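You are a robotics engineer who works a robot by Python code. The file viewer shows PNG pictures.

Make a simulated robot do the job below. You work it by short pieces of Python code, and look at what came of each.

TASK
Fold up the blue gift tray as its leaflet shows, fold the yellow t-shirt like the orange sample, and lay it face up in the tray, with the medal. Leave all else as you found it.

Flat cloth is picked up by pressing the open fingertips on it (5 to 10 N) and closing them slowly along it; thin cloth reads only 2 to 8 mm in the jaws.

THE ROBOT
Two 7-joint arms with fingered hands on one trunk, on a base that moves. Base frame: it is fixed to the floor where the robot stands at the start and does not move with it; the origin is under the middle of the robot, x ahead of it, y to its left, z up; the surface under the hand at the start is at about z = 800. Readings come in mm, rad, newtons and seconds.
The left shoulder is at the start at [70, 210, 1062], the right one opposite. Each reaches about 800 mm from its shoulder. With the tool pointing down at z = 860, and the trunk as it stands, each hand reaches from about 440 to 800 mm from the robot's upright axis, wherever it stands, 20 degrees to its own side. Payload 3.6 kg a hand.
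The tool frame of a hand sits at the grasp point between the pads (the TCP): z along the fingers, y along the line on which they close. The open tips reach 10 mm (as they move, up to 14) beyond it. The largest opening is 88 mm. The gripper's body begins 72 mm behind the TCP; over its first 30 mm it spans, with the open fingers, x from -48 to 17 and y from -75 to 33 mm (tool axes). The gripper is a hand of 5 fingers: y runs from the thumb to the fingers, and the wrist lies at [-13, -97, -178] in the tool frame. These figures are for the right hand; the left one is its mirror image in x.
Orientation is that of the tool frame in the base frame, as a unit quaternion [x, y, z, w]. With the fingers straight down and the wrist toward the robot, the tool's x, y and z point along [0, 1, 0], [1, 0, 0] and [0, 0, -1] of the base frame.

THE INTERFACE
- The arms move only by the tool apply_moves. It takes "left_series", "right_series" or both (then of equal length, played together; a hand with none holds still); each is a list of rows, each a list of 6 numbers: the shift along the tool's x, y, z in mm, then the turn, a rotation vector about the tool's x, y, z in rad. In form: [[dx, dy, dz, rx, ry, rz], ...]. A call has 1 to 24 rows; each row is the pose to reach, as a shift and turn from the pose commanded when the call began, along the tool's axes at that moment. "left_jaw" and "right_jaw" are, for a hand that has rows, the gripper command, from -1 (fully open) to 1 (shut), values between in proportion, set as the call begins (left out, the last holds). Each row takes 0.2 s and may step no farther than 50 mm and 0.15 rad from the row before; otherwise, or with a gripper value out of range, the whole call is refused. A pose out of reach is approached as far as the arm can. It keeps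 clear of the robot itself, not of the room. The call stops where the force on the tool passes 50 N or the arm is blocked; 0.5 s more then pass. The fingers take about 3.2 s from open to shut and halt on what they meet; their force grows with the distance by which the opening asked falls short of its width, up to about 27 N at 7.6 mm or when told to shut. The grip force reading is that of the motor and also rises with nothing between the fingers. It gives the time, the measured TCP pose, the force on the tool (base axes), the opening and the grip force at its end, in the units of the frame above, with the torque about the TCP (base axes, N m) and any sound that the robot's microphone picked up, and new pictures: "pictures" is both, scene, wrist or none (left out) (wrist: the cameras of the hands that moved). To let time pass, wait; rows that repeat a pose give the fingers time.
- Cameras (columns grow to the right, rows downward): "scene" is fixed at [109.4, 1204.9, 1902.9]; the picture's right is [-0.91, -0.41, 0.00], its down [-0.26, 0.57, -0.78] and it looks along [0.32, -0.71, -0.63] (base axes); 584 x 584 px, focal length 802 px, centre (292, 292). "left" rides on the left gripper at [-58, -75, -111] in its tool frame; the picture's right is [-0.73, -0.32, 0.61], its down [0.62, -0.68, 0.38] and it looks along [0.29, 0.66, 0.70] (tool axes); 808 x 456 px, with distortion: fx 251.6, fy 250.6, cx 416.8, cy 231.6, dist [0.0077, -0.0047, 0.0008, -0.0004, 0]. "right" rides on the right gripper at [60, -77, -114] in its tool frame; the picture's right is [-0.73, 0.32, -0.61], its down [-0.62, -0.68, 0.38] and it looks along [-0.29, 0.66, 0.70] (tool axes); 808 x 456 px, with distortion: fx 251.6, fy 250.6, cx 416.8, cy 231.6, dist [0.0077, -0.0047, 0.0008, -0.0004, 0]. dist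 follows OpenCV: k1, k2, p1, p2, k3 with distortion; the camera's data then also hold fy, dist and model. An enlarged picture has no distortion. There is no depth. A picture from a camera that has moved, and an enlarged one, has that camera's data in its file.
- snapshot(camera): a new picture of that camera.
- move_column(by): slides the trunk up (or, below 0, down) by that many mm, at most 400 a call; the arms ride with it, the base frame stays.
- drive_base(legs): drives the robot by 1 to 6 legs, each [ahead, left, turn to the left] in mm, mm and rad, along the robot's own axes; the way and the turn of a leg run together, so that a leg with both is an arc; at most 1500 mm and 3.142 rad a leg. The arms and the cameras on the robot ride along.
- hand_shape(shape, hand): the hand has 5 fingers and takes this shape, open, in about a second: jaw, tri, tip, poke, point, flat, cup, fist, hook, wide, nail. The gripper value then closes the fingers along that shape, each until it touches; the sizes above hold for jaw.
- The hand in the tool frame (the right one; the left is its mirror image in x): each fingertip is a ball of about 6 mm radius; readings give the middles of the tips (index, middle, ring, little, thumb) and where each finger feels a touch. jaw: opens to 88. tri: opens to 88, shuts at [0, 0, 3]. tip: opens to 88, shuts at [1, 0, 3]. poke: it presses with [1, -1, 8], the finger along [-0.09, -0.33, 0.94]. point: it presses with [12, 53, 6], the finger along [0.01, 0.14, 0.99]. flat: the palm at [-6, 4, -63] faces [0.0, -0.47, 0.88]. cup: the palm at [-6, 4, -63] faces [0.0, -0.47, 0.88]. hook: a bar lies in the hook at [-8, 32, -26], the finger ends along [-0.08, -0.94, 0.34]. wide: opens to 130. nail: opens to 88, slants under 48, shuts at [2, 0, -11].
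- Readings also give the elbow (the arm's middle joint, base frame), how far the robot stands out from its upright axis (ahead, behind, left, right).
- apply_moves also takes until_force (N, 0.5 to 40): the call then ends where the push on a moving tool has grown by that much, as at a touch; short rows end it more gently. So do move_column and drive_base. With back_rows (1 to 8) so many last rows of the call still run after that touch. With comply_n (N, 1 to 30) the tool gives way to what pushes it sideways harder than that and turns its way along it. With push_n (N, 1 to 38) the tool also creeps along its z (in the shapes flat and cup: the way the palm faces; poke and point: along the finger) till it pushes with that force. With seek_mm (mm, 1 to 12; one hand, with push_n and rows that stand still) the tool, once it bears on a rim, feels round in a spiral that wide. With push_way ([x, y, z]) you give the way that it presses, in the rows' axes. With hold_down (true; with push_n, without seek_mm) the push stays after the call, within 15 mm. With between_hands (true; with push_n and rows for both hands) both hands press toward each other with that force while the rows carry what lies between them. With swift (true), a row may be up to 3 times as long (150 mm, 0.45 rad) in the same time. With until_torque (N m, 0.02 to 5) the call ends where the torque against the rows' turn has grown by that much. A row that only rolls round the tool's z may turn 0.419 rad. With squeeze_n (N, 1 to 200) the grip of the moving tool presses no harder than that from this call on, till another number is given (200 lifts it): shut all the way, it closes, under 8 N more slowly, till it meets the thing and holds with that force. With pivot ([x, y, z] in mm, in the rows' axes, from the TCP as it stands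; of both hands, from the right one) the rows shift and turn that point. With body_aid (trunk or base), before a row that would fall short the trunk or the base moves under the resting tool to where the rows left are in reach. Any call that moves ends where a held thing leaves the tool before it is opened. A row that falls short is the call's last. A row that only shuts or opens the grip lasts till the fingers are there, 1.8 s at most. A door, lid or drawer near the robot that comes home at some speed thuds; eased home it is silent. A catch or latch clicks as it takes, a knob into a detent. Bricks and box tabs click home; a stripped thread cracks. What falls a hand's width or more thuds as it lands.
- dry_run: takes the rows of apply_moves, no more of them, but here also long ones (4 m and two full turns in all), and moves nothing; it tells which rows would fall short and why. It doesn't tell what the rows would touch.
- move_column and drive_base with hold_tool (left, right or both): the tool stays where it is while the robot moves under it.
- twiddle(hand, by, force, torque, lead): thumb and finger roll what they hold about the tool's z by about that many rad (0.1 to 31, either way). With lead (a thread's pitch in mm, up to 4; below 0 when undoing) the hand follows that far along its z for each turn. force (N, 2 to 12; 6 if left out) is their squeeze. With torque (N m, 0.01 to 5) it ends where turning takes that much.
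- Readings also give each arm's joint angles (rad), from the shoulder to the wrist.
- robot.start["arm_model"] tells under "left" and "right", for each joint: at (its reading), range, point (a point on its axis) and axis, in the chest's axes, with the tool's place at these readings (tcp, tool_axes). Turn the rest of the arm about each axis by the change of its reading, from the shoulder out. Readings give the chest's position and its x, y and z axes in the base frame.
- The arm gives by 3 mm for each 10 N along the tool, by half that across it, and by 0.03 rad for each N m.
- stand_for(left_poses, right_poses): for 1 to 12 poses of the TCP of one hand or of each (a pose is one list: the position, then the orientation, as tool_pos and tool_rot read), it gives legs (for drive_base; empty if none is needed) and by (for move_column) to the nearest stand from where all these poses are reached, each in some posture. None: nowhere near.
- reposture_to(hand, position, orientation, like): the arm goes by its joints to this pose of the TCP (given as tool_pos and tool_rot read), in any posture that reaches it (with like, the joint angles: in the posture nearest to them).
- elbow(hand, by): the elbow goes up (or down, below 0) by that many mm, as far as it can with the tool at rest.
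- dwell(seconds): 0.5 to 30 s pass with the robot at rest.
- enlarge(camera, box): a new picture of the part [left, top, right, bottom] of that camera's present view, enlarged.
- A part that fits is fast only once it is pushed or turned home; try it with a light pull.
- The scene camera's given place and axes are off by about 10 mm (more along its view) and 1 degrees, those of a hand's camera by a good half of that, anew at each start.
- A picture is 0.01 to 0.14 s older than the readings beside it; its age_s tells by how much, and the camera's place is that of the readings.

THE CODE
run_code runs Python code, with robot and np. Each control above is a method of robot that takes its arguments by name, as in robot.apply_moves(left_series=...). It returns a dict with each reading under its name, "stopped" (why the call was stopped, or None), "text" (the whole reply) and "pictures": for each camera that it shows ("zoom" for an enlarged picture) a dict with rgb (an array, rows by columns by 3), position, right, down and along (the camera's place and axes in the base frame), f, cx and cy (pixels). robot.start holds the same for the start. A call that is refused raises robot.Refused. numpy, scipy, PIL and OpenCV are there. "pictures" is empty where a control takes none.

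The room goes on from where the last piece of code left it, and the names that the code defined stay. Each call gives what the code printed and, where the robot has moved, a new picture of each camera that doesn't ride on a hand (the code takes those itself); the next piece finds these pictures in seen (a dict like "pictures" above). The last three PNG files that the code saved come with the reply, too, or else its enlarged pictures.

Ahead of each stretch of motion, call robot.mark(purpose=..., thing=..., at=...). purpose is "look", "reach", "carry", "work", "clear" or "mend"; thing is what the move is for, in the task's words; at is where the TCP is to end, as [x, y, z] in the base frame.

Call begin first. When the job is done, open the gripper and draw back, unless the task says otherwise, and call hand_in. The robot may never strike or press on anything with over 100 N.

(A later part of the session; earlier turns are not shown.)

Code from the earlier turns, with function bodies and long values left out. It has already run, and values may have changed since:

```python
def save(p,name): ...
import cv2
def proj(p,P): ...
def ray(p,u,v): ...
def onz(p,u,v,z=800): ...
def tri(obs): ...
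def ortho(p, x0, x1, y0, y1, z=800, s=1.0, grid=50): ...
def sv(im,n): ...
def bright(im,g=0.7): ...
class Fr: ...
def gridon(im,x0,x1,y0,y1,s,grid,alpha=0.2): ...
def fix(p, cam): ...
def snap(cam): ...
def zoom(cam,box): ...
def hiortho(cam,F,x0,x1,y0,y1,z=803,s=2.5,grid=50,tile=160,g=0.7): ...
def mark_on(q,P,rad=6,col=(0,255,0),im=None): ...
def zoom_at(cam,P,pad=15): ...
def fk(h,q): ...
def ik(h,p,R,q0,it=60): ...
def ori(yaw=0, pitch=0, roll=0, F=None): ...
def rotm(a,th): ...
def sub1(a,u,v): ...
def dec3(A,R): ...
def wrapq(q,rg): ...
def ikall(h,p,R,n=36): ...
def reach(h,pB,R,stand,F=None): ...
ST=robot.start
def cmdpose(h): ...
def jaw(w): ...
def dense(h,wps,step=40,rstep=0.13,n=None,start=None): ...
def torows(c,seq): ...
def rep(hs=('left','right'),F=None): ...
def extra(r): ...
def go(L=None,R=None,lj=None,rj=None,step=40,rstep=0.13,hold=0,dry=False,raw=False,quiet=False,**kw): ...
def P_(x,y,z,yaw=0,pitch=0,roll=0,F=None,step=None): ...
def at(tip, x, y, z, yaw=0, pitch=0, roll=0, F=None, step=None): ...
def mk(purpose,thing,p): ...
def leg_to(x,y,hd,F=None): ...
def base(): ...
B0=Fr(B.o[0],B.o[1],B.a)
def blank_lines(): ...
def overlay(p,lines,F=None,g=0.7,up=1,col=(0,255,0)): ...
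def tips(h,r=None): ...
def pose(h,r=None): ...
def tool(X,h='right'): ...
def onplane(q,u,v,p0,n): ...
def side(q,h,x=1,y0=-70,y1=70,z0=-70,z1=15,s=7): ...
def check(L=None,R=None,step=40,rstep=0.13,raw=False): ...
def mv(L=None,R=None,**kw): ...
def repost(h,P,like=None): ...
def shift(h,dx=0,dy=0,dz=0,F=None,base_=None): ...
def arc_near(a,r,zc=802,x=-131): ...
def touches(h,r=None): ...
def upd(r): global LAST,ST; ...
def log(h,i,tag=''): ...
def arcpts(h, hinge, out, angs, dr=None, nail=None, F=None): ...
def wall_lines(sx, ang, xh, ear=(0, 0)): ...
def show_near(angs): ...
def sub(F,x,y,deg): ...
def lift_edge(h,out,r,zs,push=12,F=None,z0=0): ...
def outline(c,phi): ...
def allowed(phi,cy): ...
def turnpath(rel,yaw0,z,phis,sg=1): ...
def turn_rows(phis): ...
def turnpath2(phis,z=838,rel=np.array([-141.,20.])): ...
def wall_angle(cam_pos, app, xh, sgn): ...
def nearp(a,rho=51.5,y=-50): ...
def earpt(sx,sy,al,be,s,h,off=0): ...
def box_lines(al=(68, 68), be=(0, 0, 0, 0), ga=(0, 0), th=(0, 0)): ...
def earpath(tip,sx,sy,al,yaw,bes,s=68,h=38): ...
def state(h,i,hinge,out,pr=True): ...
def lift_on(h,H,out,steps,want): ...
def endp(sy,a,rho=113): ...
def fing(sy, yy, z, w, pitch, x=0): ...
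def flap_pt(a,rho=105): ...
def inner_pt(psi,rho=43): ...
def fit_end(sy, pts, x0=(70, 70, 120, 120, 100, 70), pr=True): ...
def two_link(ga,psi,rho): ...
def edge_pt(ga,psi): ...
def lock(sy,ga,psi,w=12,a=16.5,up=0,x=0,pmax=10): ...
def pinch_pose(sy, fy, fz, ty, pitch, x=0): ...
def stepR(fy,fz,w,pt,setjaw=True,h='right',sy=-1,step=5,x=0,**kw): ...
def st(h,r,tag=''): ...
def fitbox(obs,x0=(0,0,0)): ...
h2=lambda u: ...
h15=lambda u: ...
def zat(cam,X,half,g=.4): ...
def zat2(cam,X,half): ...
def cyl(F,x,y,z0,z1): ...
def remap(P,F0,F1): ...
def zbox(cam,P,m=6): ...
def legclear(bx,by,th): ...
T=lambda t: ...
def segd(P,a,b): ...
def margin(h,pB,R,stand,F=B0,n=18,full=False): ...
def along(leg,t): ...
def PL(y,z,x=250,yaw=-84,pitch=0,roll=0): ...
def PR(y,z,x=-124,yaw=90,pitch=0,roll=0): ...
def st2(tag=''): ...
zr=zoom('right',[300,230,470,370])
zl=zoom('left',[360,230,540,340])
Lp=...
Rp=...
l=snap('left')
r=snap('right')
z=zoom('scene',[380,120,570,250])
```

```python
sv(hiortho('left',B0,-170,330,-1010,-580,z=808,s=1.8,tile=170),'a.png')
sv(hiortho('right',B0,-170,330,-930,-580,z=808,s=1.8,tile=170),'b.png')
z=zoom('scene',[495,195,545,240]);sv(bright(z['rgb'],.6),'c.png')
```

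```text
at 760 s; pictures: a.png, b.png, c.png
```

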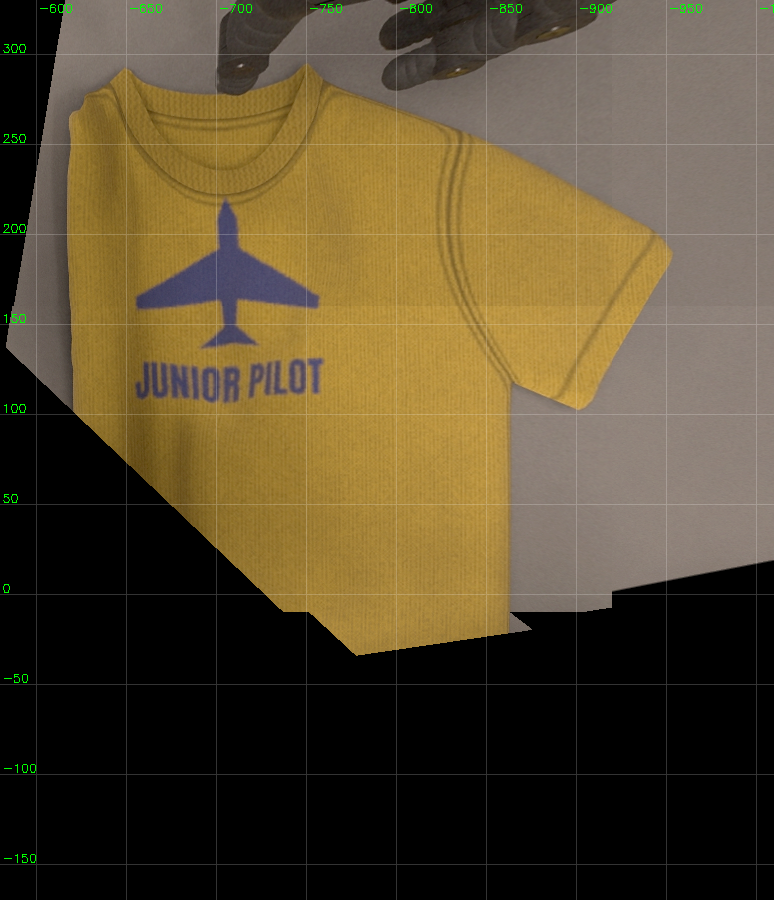

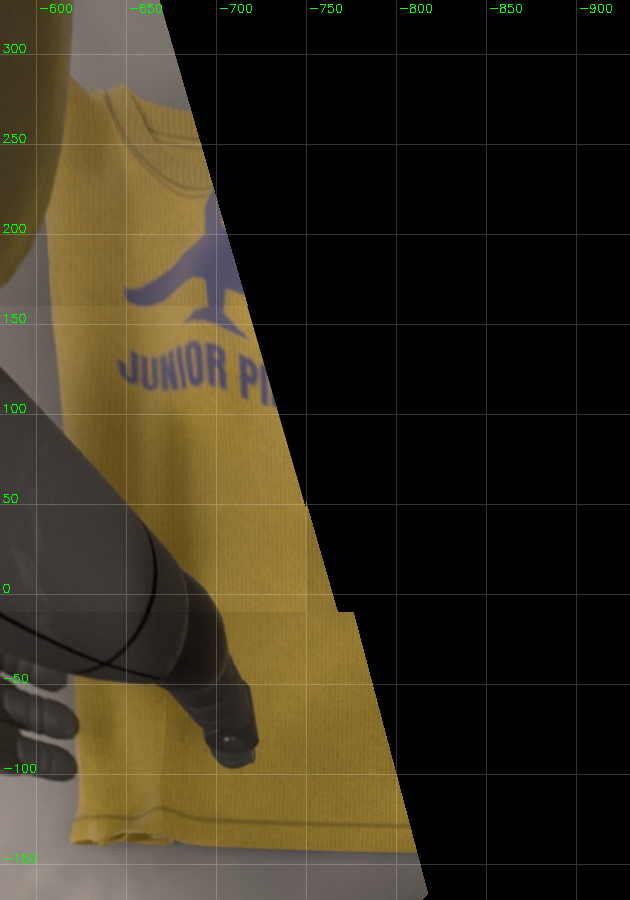

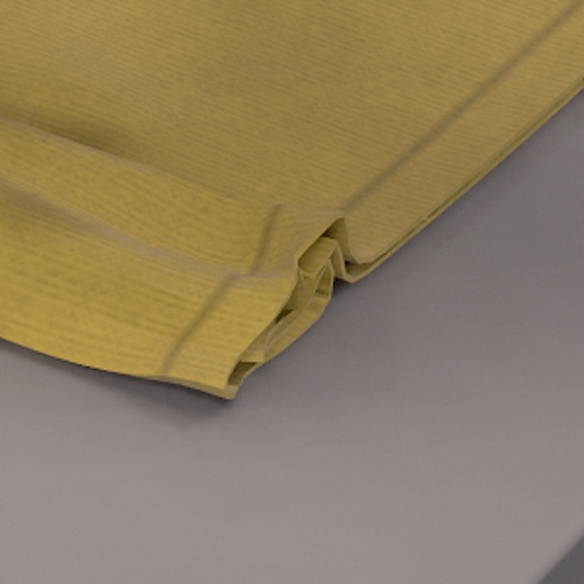

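```python
y0=-787
Lp=[PL(-770,860,x=245),PL(y0,832,x=245),PL(y0,817,x=245)];Rp=[PR(-770,860),PR(y0,832),PR(y0,817)]
mk('reach','yellow t-shirt',Lp[-1])
mv(L=Lp,R=Rp,step=25,quiet=True)
mk('work','yellow t-shirt',PL(y0+21,811,x=245))
r=go(L=[pose('left')]*3,R=[pose('right')]*3,raw=True,push_n=7,quiet=True);st2('press')
dy=[3,6,9,11.5,14,16.5,19,21,21,21]
r=go(L=[shift('left',0,d,0,F=B0) for d in dy],R=[shift('right',0,d,0,F=B0) for d in dy],raw=True,push_n=7,lj=1,rj=1,quiet=True);st2('shut')
mk('work','yellow t-shirt',PL(-632,964,x=245))
r=go(L=[PL(-760,835,x=245),PL(-725,880,x=245)],R=[PR(-760,835),PR(-725,880)],step=14,quiet=True);st2('lift')
l=snap('left');r=snap('right');sv(bright(l['rgb'],.6),'a.png');sv(bright(r['rgb'],.6),'b.png')
z=zoom('scene',[380,100,570,250]);sv(cv2.resize(bright(z['rgb'],.6),None,fx=1.5,fy=1.5),'c.png')
```

```text
press l tcp [ 245.1 -786.9  811. ] w 44.9 g 0.1 F [1.6 0.3 3.7] []
press r tcp [-123.5 -785.9  811.2] w 44.2 g 0.1 F [ 0.9 -0.6  3.2] []
None []
shut l tcp [ 244.8 -766.8  812. ] w 0.0 g 26.7 F [0.7 0.8 6.9] []
shut r tcp [-124.2 -765.3  811.3] w 0.0 g 26.9 F [ 0.2 -1.7  6.6] []
None []
lift l tcp [ 245.5 -724.2  878.3] w 0.0 g 27.1 F [ 0.8  0.5 -1.2] []
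lift r tcp [-123.1 -725.2  879.4] w 0.0 g 26.7 F [ 0.7 -0.4 -0.4] []
None []
at 770 s; pictures: scene, a.png, b.png, c.png
```

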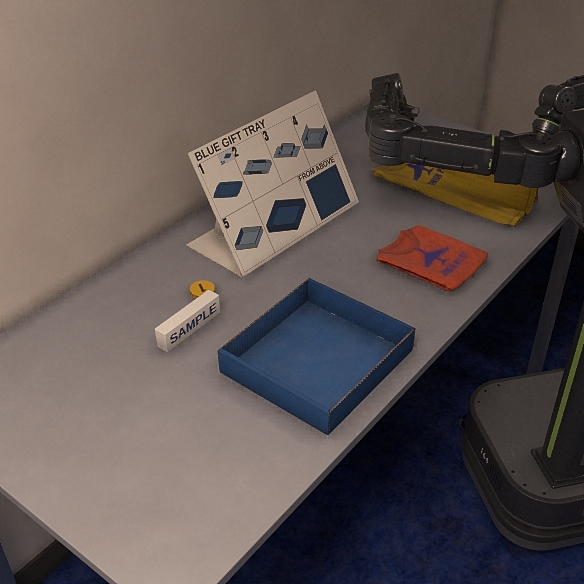

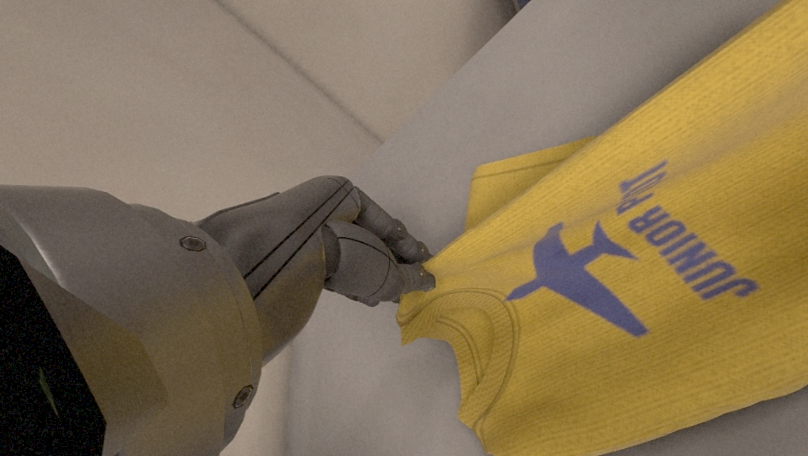

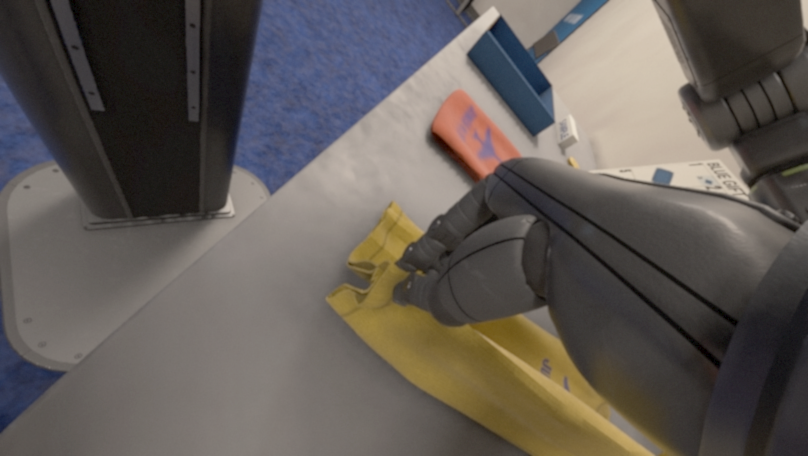

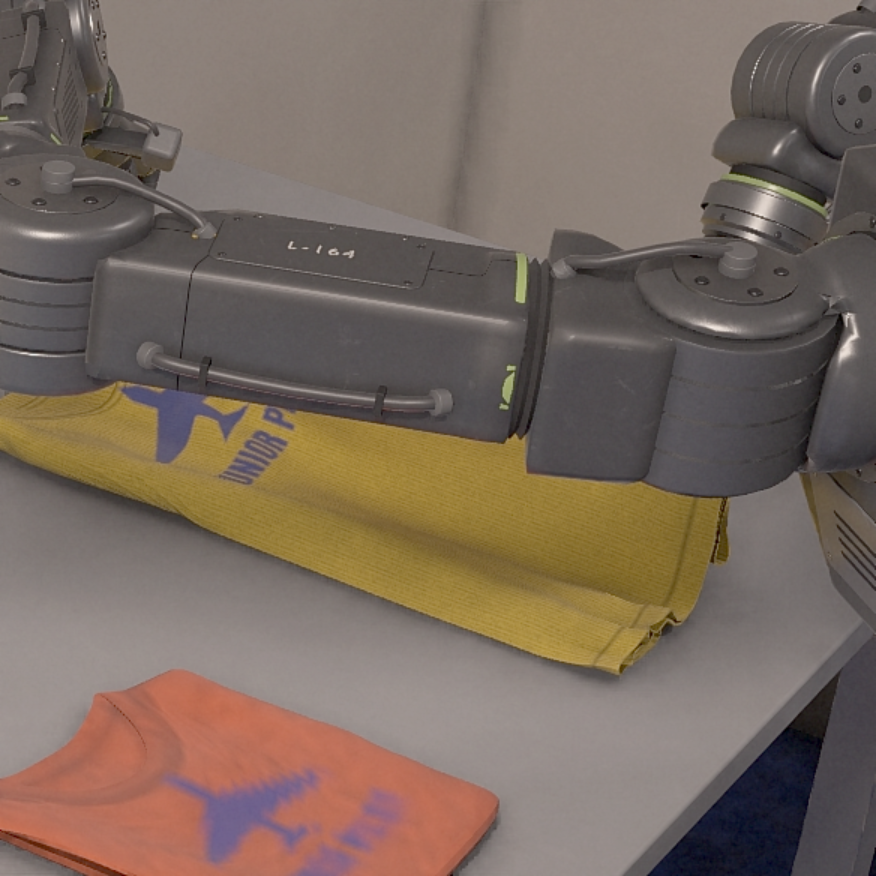

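```python
r=mv(L=[PL(-638,956,x=245)],R=[PR(-638,956)],step=16,quiet=True);st2('lift')
l=snap('left');r=snap('right');sv(bright(l['rgb'],.6),'a.png');sv(cv2.resize(bright(r['rgb'],.6),None,fx=1.5,fy=1.5),'b.png')
z=zoom('scene',[350,100,570,250]);sv(cv2.resize(bright(z['rgb'],.6),None,fx=1.5,fy=1.5),'c.png')
```

```text
lift l tcp [ 244.3 -638.6  956.1] w 0.0 g 26.7 F [ 0.2 -0.1 -0.7] []
lift r tcp [-123.8 -638.   956.2] w 0.0 g 27.2 F [ 0.7 -0.8 -0.7] []
None []
at 773 s; pictures: scene, a.png, b.png, c.png
```

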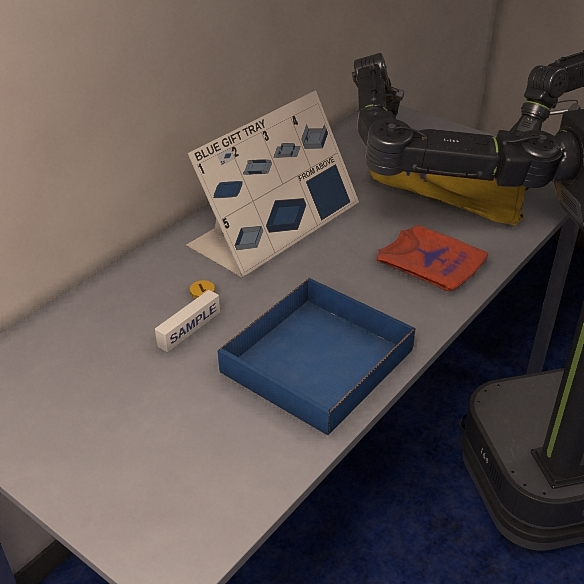

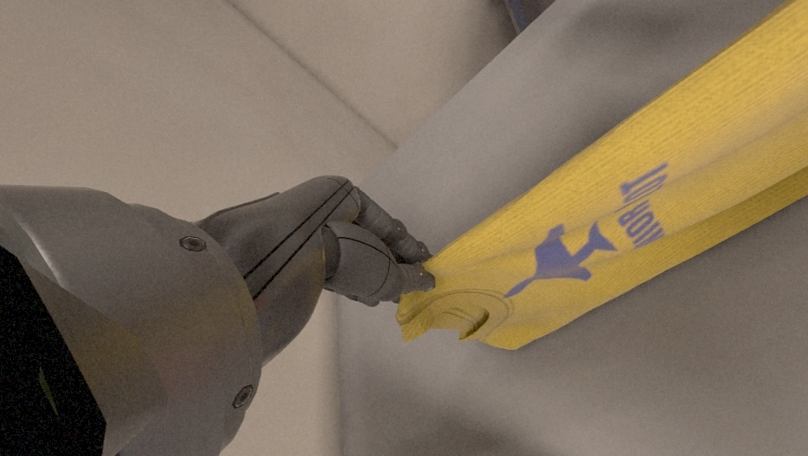

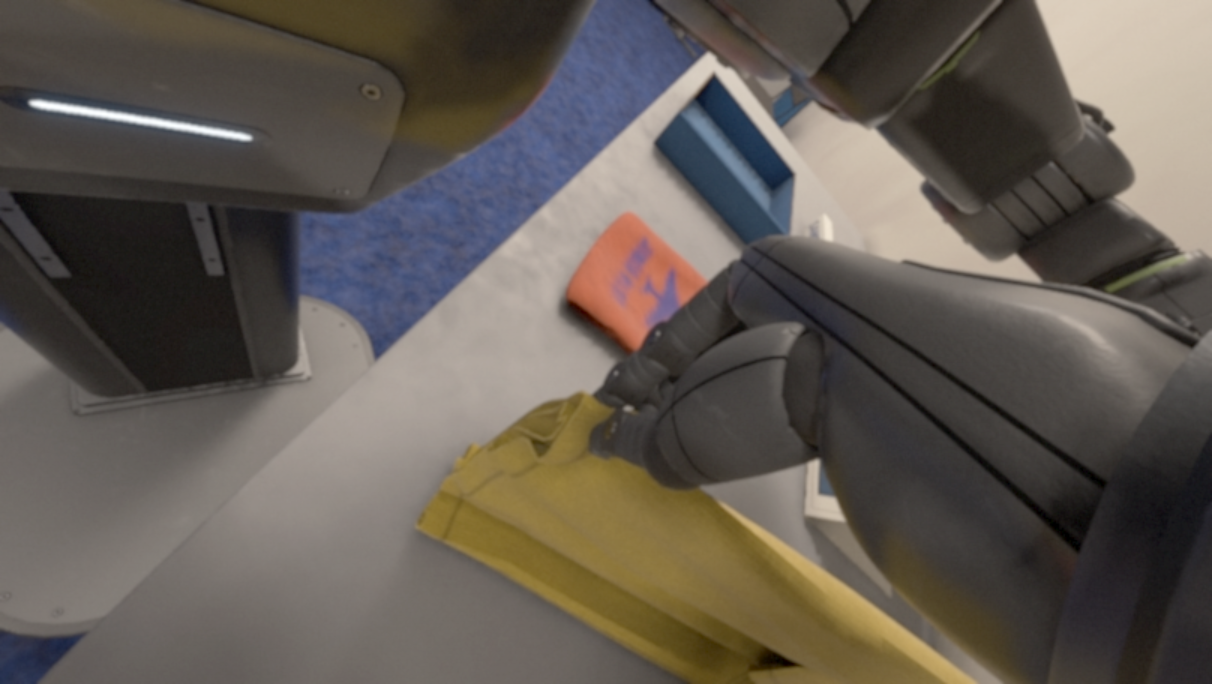

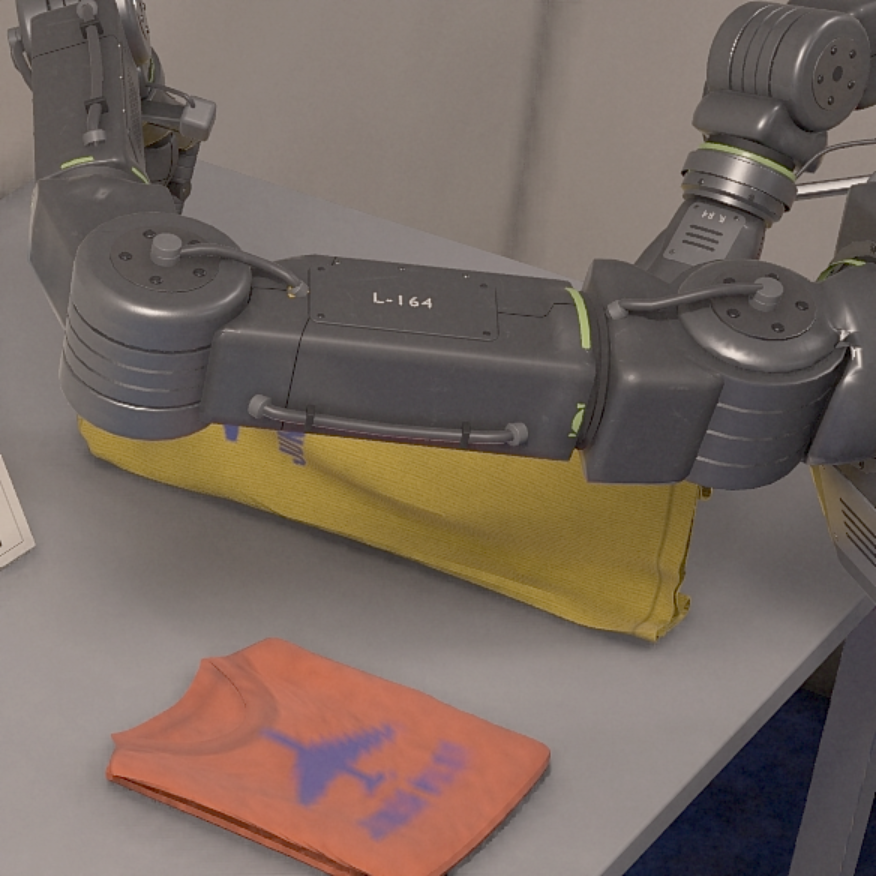

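```python
zr=zoom('right',[440,340,700,456]);sv(bright(zr['rgb'],.6),'a.png')
for X in ([190,-650,820],[190,-650,860],[110,-650,870],[190,-700,808],[190,-760,805]): print(X,proj(zr,B0.w(X)).round(0),proj(l,B0.w(X)).round(0))
zl=zoom('left',[380,150,680,370]);sv(bright(zl['rgb'],.6),'b.png')
```

```text
[190, -650, 820] [277. 424.] [546. 270.]
[190, -650, 860] [378. 451.] [533. 258.]
[110, -650, 870] [269. 370.] [634. 195.]
[190, -700, 808] [243. 592.] [524. 235.]
[190, -760, 805] [223. 860.] [500. 201.]
at 773 s; pictures: a.png, b.png
```

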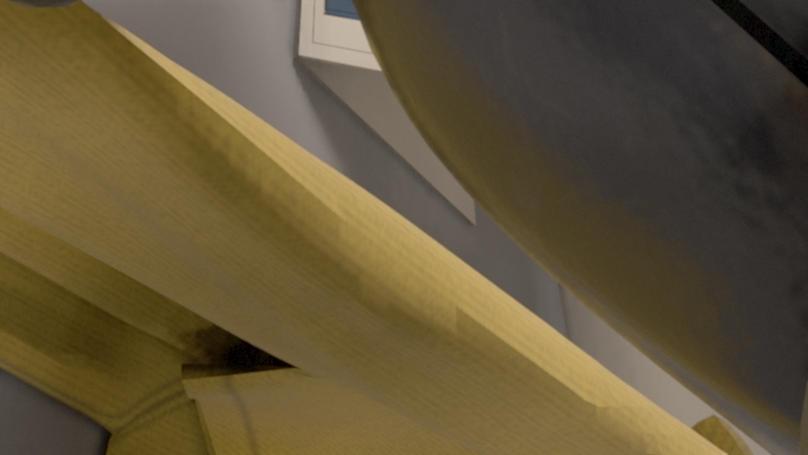

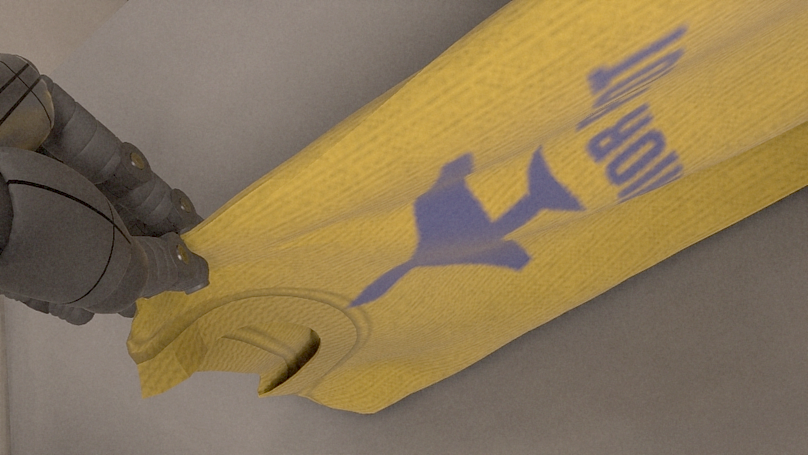

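```python
mk('work','yellow t-shirt',PL(-775,821,x=245))
W_=[(-632,964),(-648,948),(-715,878),(-775,821)]
r=mv(L=[PL(y,z,x=245) for y,z in W_],R=[PR(y,z-(2 if z<830 else 0)) for y,z in W_],step=13,quiet=True);st2('down')
l=snap('left');r=snap('right');sv(bright(l['rgb'],.6),'a.png');sv(cv2.resize(bright(r['rgb'],.6),None,fx=1.5,fy=1.5),'b.png')
z=zoom('scene',[350,100,570,250]);sv(cv2.resize(bright(z['rgb'],.6),None,fx=1.5,fy=1.5),'c.png')
```

```text
down l tcp [ 245.  -775.3  821.9] w 0.0 g 27.0 F [0.3 0.7 0. ] []
down r tcp [-124.3 -775.4  818.9] w 0.0 g 27.2 F [ 1.1 -0.1  0.4] []
None []
at 777 s; pictures: scene, a.png, b.png, c.png
```

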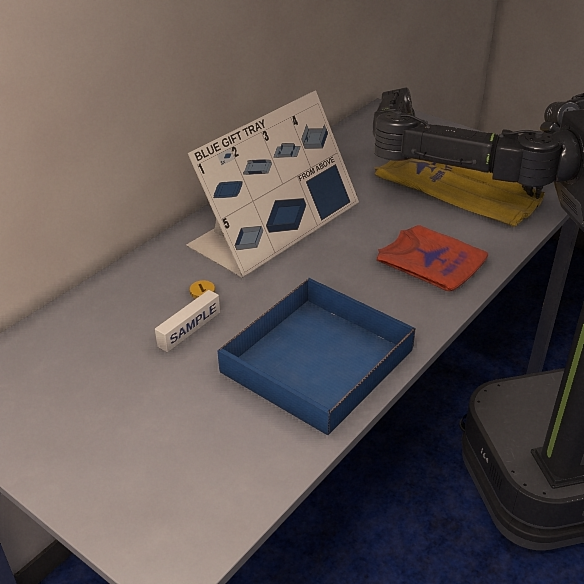

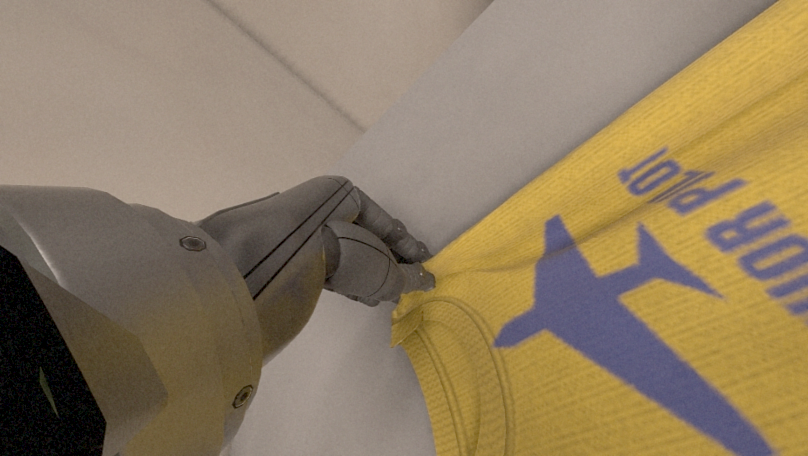

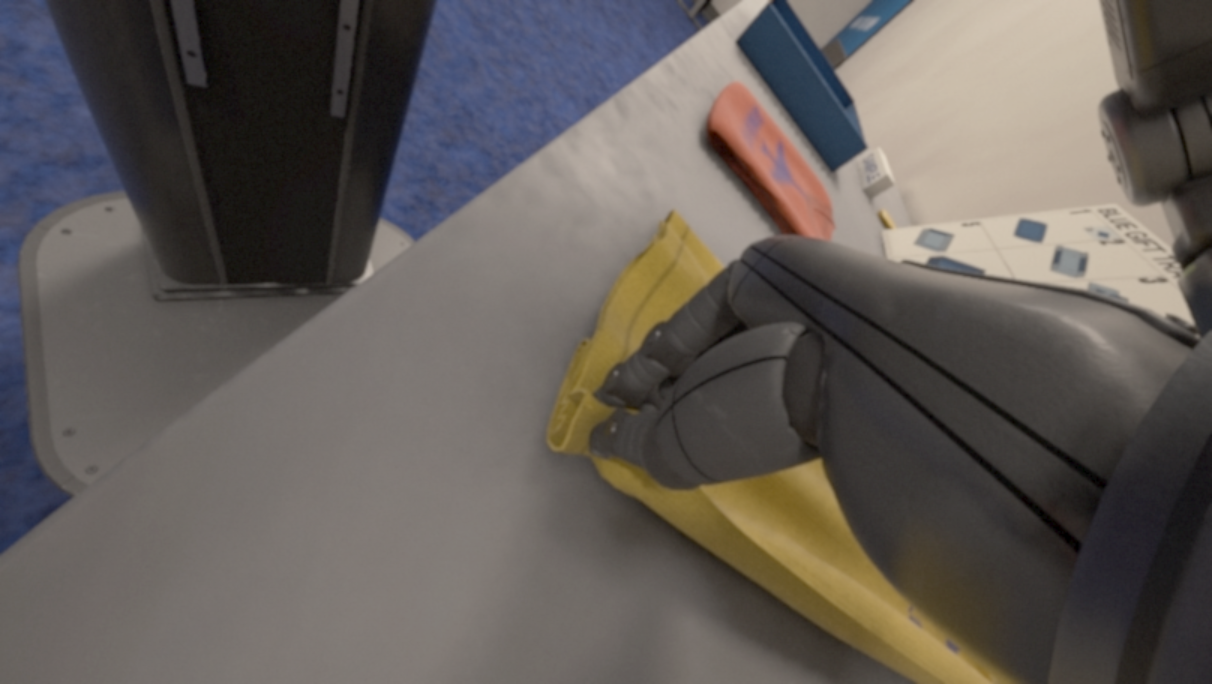

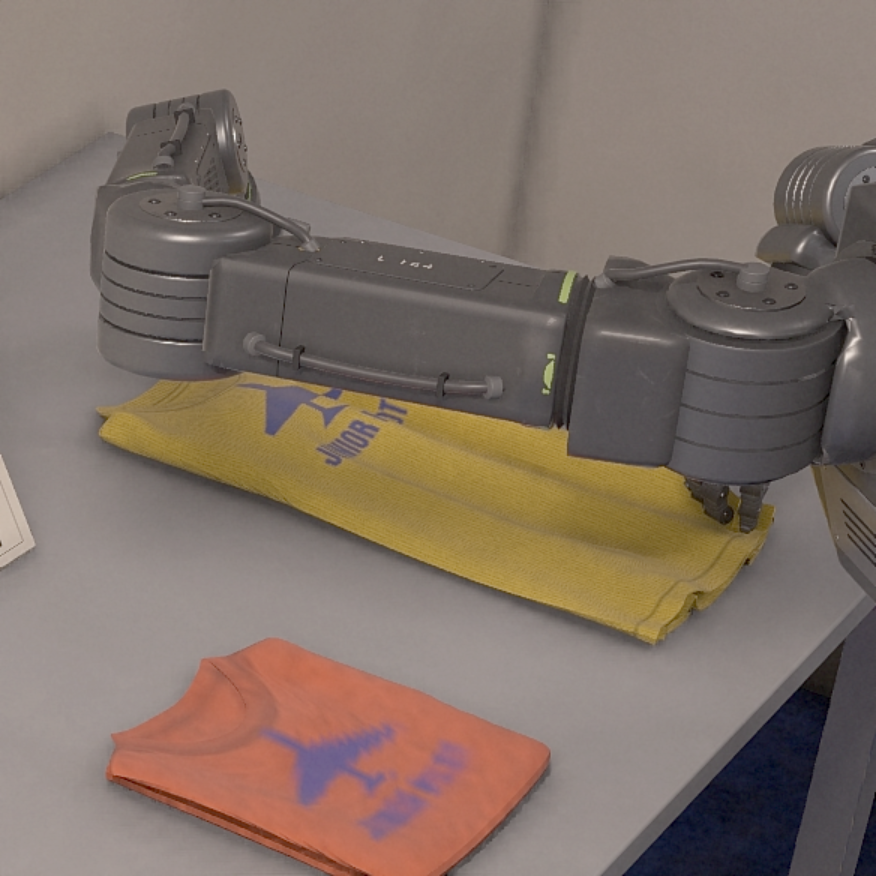

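```python
mk('clear','yellow t-shirt',PL(-700,930,x=200))
seq=[(-776,821),(-778,822),(-780,823),(-783,825),(-785,829),(-786,838),(-785,855)]
Lp=[PL(y,z,x=245) for y,z in seq]+[PL(-775,880,x=240),PL(-755,905,x=228,yaw=-80),PL(-730,925,x=212,yaw=-75),PL(-705,940,x=195,yaw=-70)]
Rp=[PR(y,z-2) for y,z in seq]+[PR(-790,880,x=-118),PR(-805,905,x=-105,yaw=84),PR(-825,925,x=-88,yaw=77),PR(-850,940,x=-70,yaw=70)]
r=go(L=Lp,R=Rp,raw=True,lj=jaw(38),rj=jaw(38),quiet=True);st2('up')
sv(hiortho('left',B0,-170,330,-860,-560,z=812,s=1.8,tile=170),'a.png')
sv(hiortho('right',B0,-170,330,-860,-560,z=812,s=1.8,tile=170),'b.png')
z=zoom('scene',[350,100,570,250]);sv(cv2.resize(bright(z['rgb'],.6),None,fx=1.5,fy=1.5),'c.png')
```

```text
up l tcp [ 195.  -705.4  939.4] w 38.8 g 0.0 F [ 1.   0.7 -0.5] []
up r tcp [ -69.5 -849.5  940.5] w 38.8 g 0.0 F [ 0.2 -0.8 -0.3] []
None []
at 779 s; pictures: scene, a.png, b.png, c.png
```

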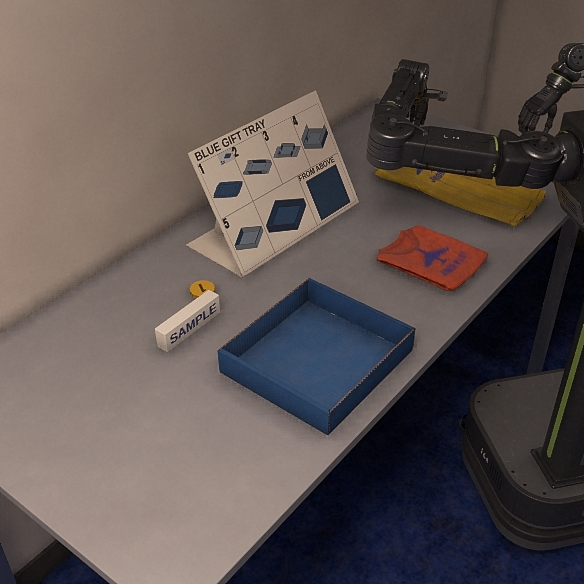

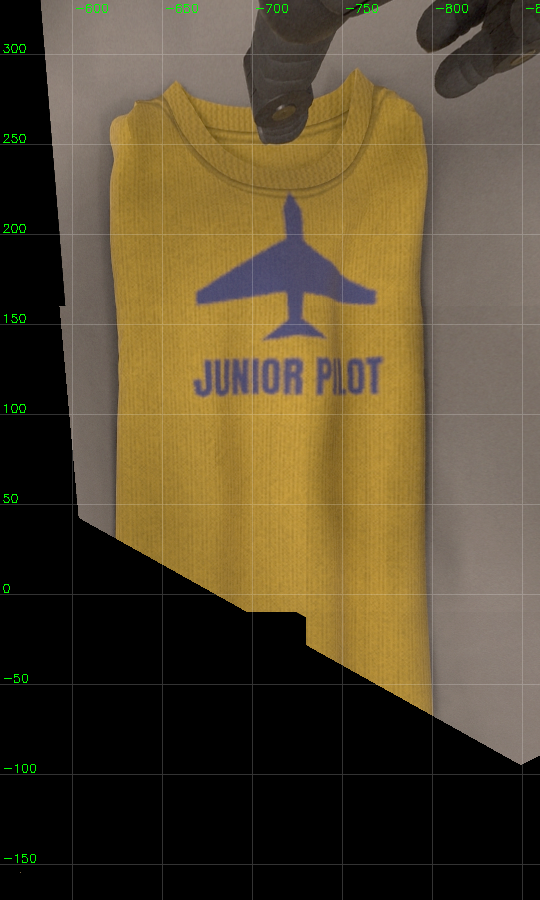

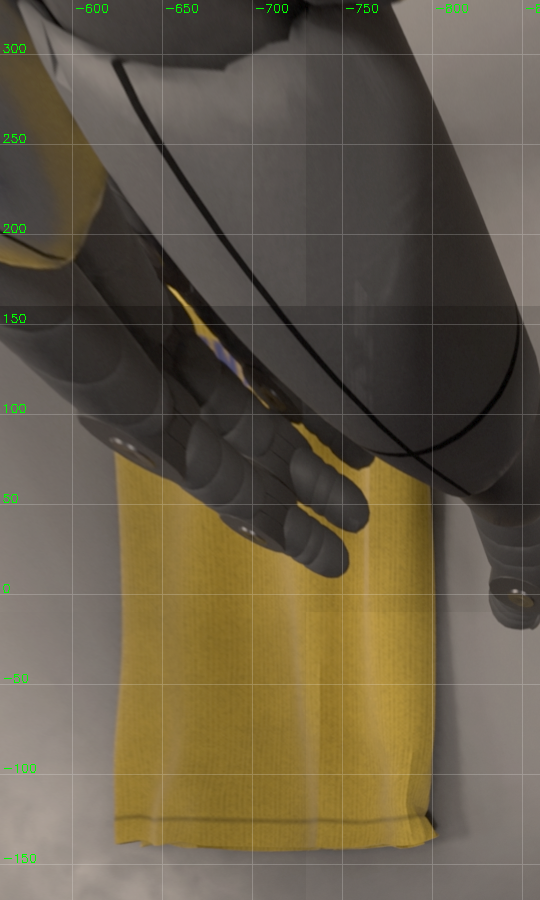

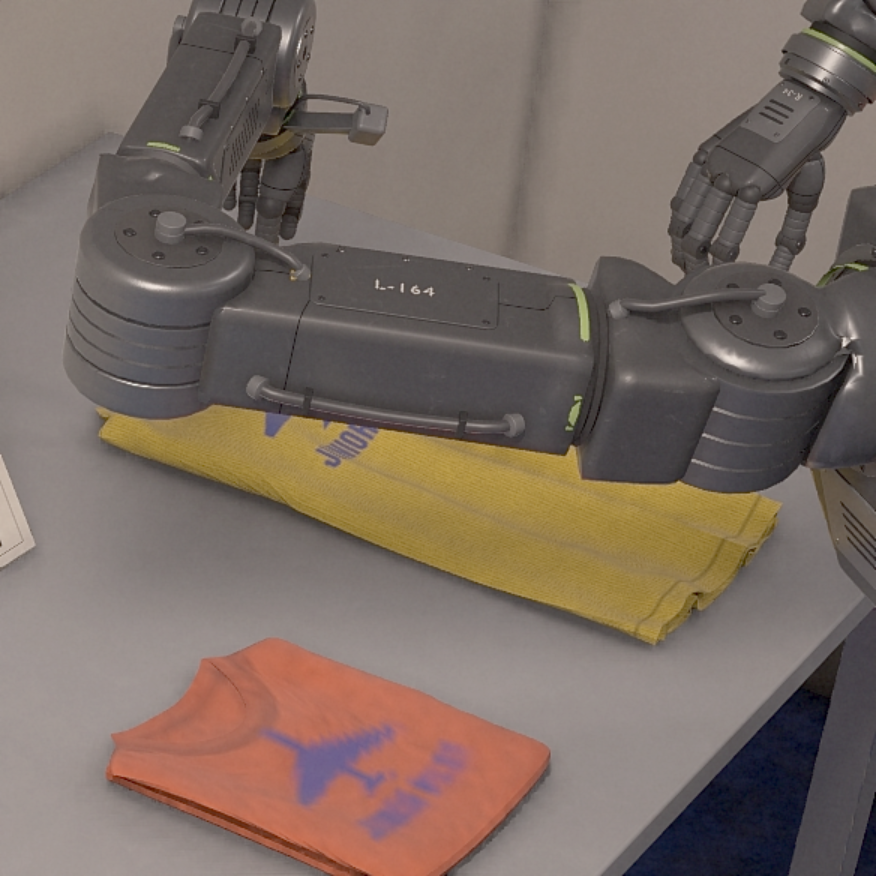

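```python
def pair(x,yc,z,pitch=0,yaw=25,half=62,F=None):
    F=F or B0
    return P_(x,yc+half,z,-yaw,pitch,F=F),P_(x,yc-half,z,yaw,pitch,F=F)
def ev(stand,L):
    out=[]
    for x,yc,z,pt in L:
        for h,P in zip(('left','right'),pair(x,yc,z,pt)):
            b=margin(h,B0.l(P[0]),P[1],stand,n=36,full=True);out.append(round(float(b[0]),2))
    return out
for st_ in ([-400,-640,0],[-400,-650,-10],[-380,-650,-10],[-400,-660,-15]):
    for cz in (1066,1150,1230):
        print(st_,cz,round(legclear(*st_)),ev(st_+[cz],[(250,-710,812,0),(140,-710,1000,-10),(110,-710,1150,-25),(110,-710,1300,-40)]))
for bx in (-570,-610):
    for cz in (1150,1230,1300):
        print(bx,cz,ev([bx,50,0,cz],[(62,50,1300,-40),(62,50,1215,-30),(-153,50,1020,-12),(25,50,832,0)]))
```

```text
[-400, -640, 0] 1066 51 [0.62, 0.69, 0.5, 0.53, 0.53, 0.48, 0.45, 0.47]
[-400, -640, 0] 1150 51 [0.59, 0.76, 0.5, 0.48, 0.43, 0.31, 0.46, 0.45]
[-400, -640, 0] 1230 51 [0.44, 0.64, 0.51, 0.51, 0.35, 0.23, 0.37, 0.27]
[-400, -650, -10] 1066 23 [0.61, 0.65, 0.43, 0.57, 0.43, 0.6, 0.36, 0.57]
[-400, -650, -10] 1150 23 [0.7, 0.59, 0.43, 0.65, 0.27, 0.46, 0.35, 0.57]
[-400, -650, -10] 1230 23 [0.74, 0.3, 0.45, 0.67, 0.19, 0.38, 0.22, 0.4]
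[-380, -650, -10] 1066 15 [0.59, 0.69, 0.4, 0.57, 0.37, 0.54, 0.33, 0.54]
[-380, -650, -10] 1150 15 [0.67, 0.67, 0.36, 0.56, 0.2, 0.38, 0.31, 0.5]
[-380, -650, -10] 1230 15 [0.78, 0.51, 0.39, 0.59, 0.12, 0.3, 0.16, 0.33]
[-400, -660, -15] 1066 18 [0.6, 0.47, 0.39, 0.62, 0.33, 0.64, 0.28, 0.62]
[-400, -660, -15] 1150 18 [0.69, 0.39, 0.34, 0.66, 0.19, 0.54, 0.33, 0.65]
[-400, -660, -15] 1230 18 [0.79, -1.0, 0.37, 0.7, 0.1, 0.46, 0.14, 0.48]
-570 1150 [0.75, 0.73, 0.68, 0.7, 0.04, 0.04, 0.69, 0.68]
-570 1230 [0.76, 0.75, 0.7, 0.74, 0.06, 0.06, 0.74, 0.72]
-570 1300 [0.68, 0.68, 0.72, 0.7, 0.14, 0.14, 0.75, 0.75]
-610 1150 [0.79, 0.76, 0.74, 0.76, 0.18, 0.18, 0.72, 0.73]
-610 1230 [0.82, 0.77, 0.77, 0.74, 0.2, 0.2, 0.74, 0.74]
-610 1300 [0.84, 0.8, 0.81, 0.77, 0.28, 0.28, 0.5, 0.5]
at 779 s; pictures: none, as the robot has not moved
```

```python
leg=leg_to(-412,-628,1,B0);print(np.round(leg,2))
gL,gR=pair(250,-710,830)
mk('reach','yellow t-shirt',gL)
r=upd(robot.drive_base(legs=[leg],hold_tool='both'));print(r['stopped']);print(B0.l([*ST['robot x, y, heading'][:2],0]).round(0),np.degrees(ST['robot x, y, heading'][2]-B0.a));rep(F=B0)
a,b=pair(235,-710,880,half=72)
print(check(L=[a,gL],R=[P_(120,-830,915,40,0,F=B0),b,gR]))
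sv(hiortho('left',B0,-170,330,-860,-560,z=818,s=1.8,tile=170),'a.png')
z=zoom('scene',[350,100,570,250]);sv(cv2.resize(bright(z['rgb'],.6),None,fx=1.5,fy=1.5),'c.png')
```

```text
[-16.11 -17.31   0.7 ]
None
[-412. -628.    0.] 0.07767140432526928
L tcp [ 193.1 -717.4  939.9] y [ 0.33 -0.94 -0.  ] z [ 0.  0. -1.] F [ 0.3  0.5 -0.7] w 38.8 g 0.0 q [ 1.67  0.12 -1.57  1.01  1.88 -1.03 -0.4 ]
R tcp [ -74.4 -856.5  940.2] y [ 0.36  0.93 -0.  ] z [-0.01 -0.   -1.  ] F [ 0.8  0.2 -0.5] w 38.8 g 0.1 q [ 1.72  1.57 -1.51  2.4   1.96 -1.11 -0.39]
(True, 'every row is in reach')
at 786 s; pictures: scene, a.png, c.png
```

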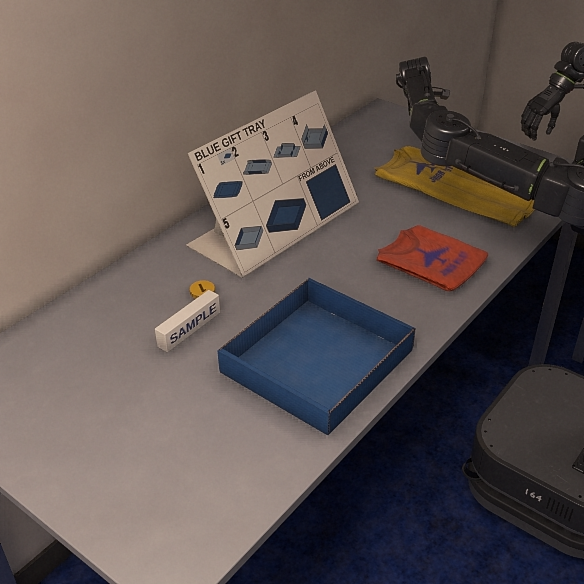

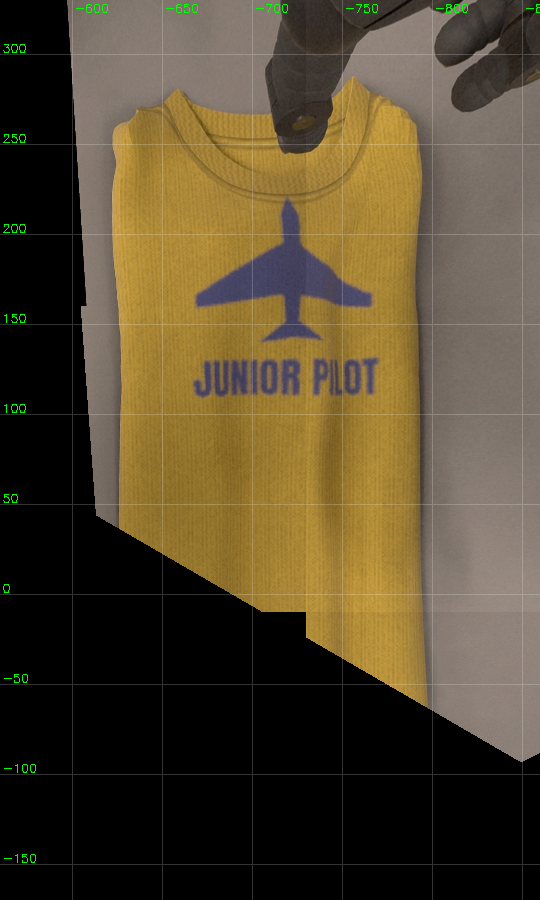

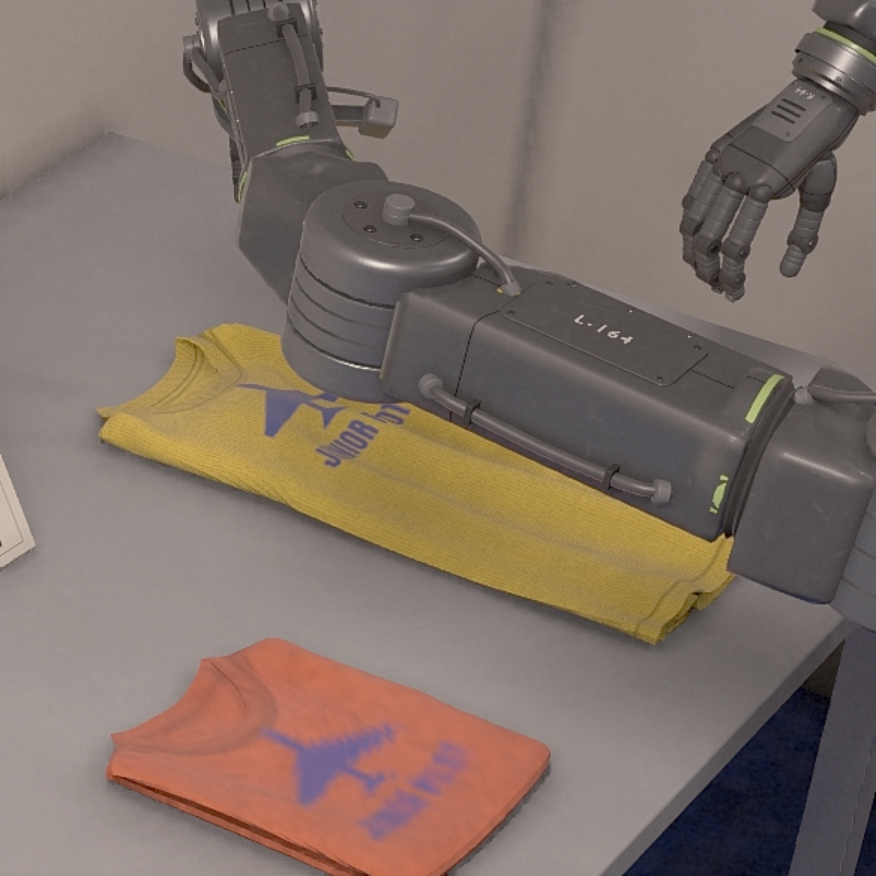

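```python
YC=-708.5
gL,gR=pair(238,YC,822,half=64);a,b=pair(232,YC,872,half=70);a2,b2=pair(238,YC,845,half=64)
mv(L=[P_(215,-660,910,-42,0,F=B0),a,a2,gL],R=[P_(120,-830,915,40,0,F=B0),b,b2,gR],step=32,quiet=True);st2()
mk('work','yellow t-shirt',gL)
r=go(L=[pose('left')]*5,R=[pose('right')]*5,raw=True,push_n=8,quiet=True);st2('press')
l=snap('left');r=snap('right');sv(bright(l['rgb'],.6),'a.png');sv(bright(r['rgb'],.6),'b.png')
```

```text
l tcp [ 237.7 -642.8  822. ] w 38.8 g 0.1 F [0.7 0.8 0.5] []
 r tcp [ 238.3 -771.1  822.1] w 38.8 g 0.1 F [ 0.7 -0.3  0. ] []
None []
press l tcp [ 237.  -642.8  811.9] w 38.1 g 0.0 F [0.7 1.  8.6] []
press r tcp [ 238.4 -771.4  811.5] w 38.4 g 0.0 F [ 1.3 -1.6  8.9] []
None []
at 791 s; pictures: scene, a.png, b.png
```

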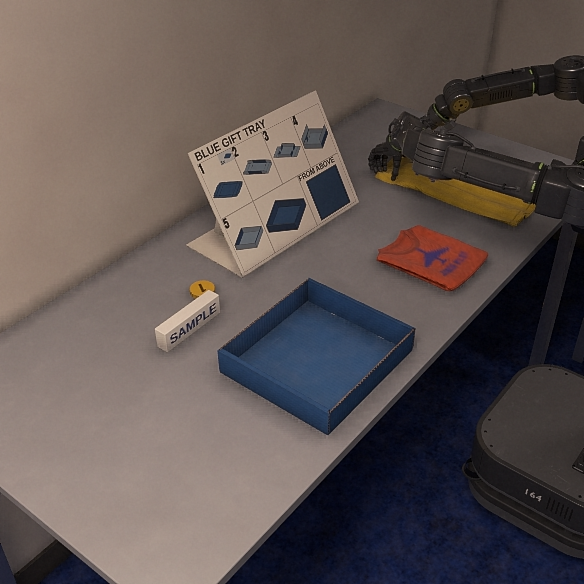

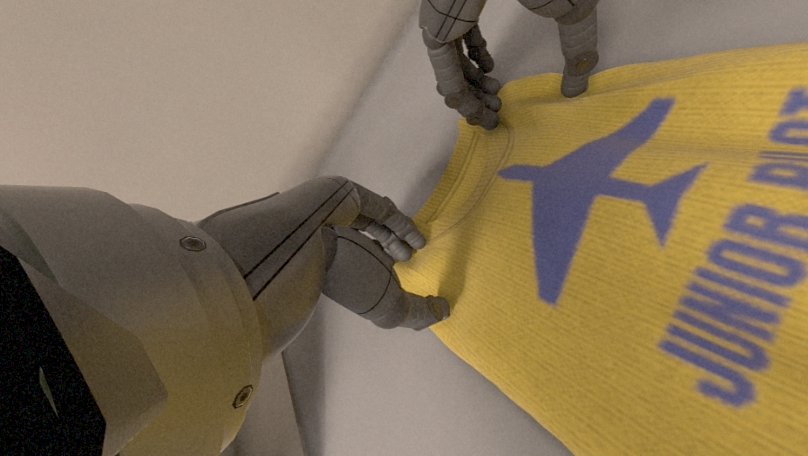

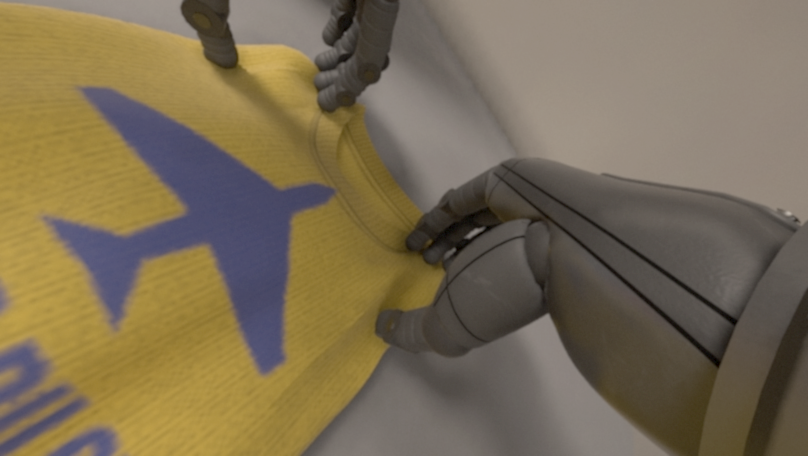

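```python
dx=[-2.5,-5,-7.5,-10,-12,-14,-16,-16,-16]
r=go(L=[shift('left',d,0,0,F=B0) for d in dx],R=[shift('right',d,0,0,F=B0) for d in dx],raw=True,push_n=8,lj=1,rj=1,quiet=True);st2('shut')
YC=-707
W_=[(218,840,0),(190,900,-5),(150,1000,-14)]
top=[(115,1150,-28),(110,1310,-42)]
mk('carry','yellow t-shirt',pair(110,YC,1310,-42)[0])
PP=lambda W,yc,half=65:([pair(x,yc,z,pt,half=half)[0] for x,z,pt in W],[pair(x,yc,z,pt,half=half)[1] for x,z,pt in W])
Lp,Rp=PP(W_+top,YC);print(check(L=Lp,R=Rp))
Lp,Rp=PP(W_,YC);r=mv(L=Lp,R=Rp,step=18,quiet=True);st2('lift')
l=snap('left');r=snap('right');sv(bright(l['rgb'],.6),'a.png');sv(bright(r['rgb'],.6),'b.png')
z=zoom('scene',[350,60,570,250]);sv(cv2.resize(bright(z['rgb'],.6),None,fx=1.5,fy=1.5),'c.png')
```

```text
shut l tcp [ 220.7 -643.8  813. ] w 0.0 g 27.4 F [ 0.1 -0.3  6.6] []
shut r tcp [ 221.6 -769.6  812.1] w 0.0 g 27.1 F [-0.1  1.1  7.3] []
None []
(True, 'every row is in reach')
lift l tcp [ 150.5 -641.5  997.9] w 0.0 g 26.8 F [ 0.2 -0.1  0. ] []
lift r tcp [ 151.8 -772.4  998.2] w 0.0 g 27.2 F [ 0.4  0.3 -0.1] []
None []
at 798 s; pictures: scene, a.png, b.png, c.png
```

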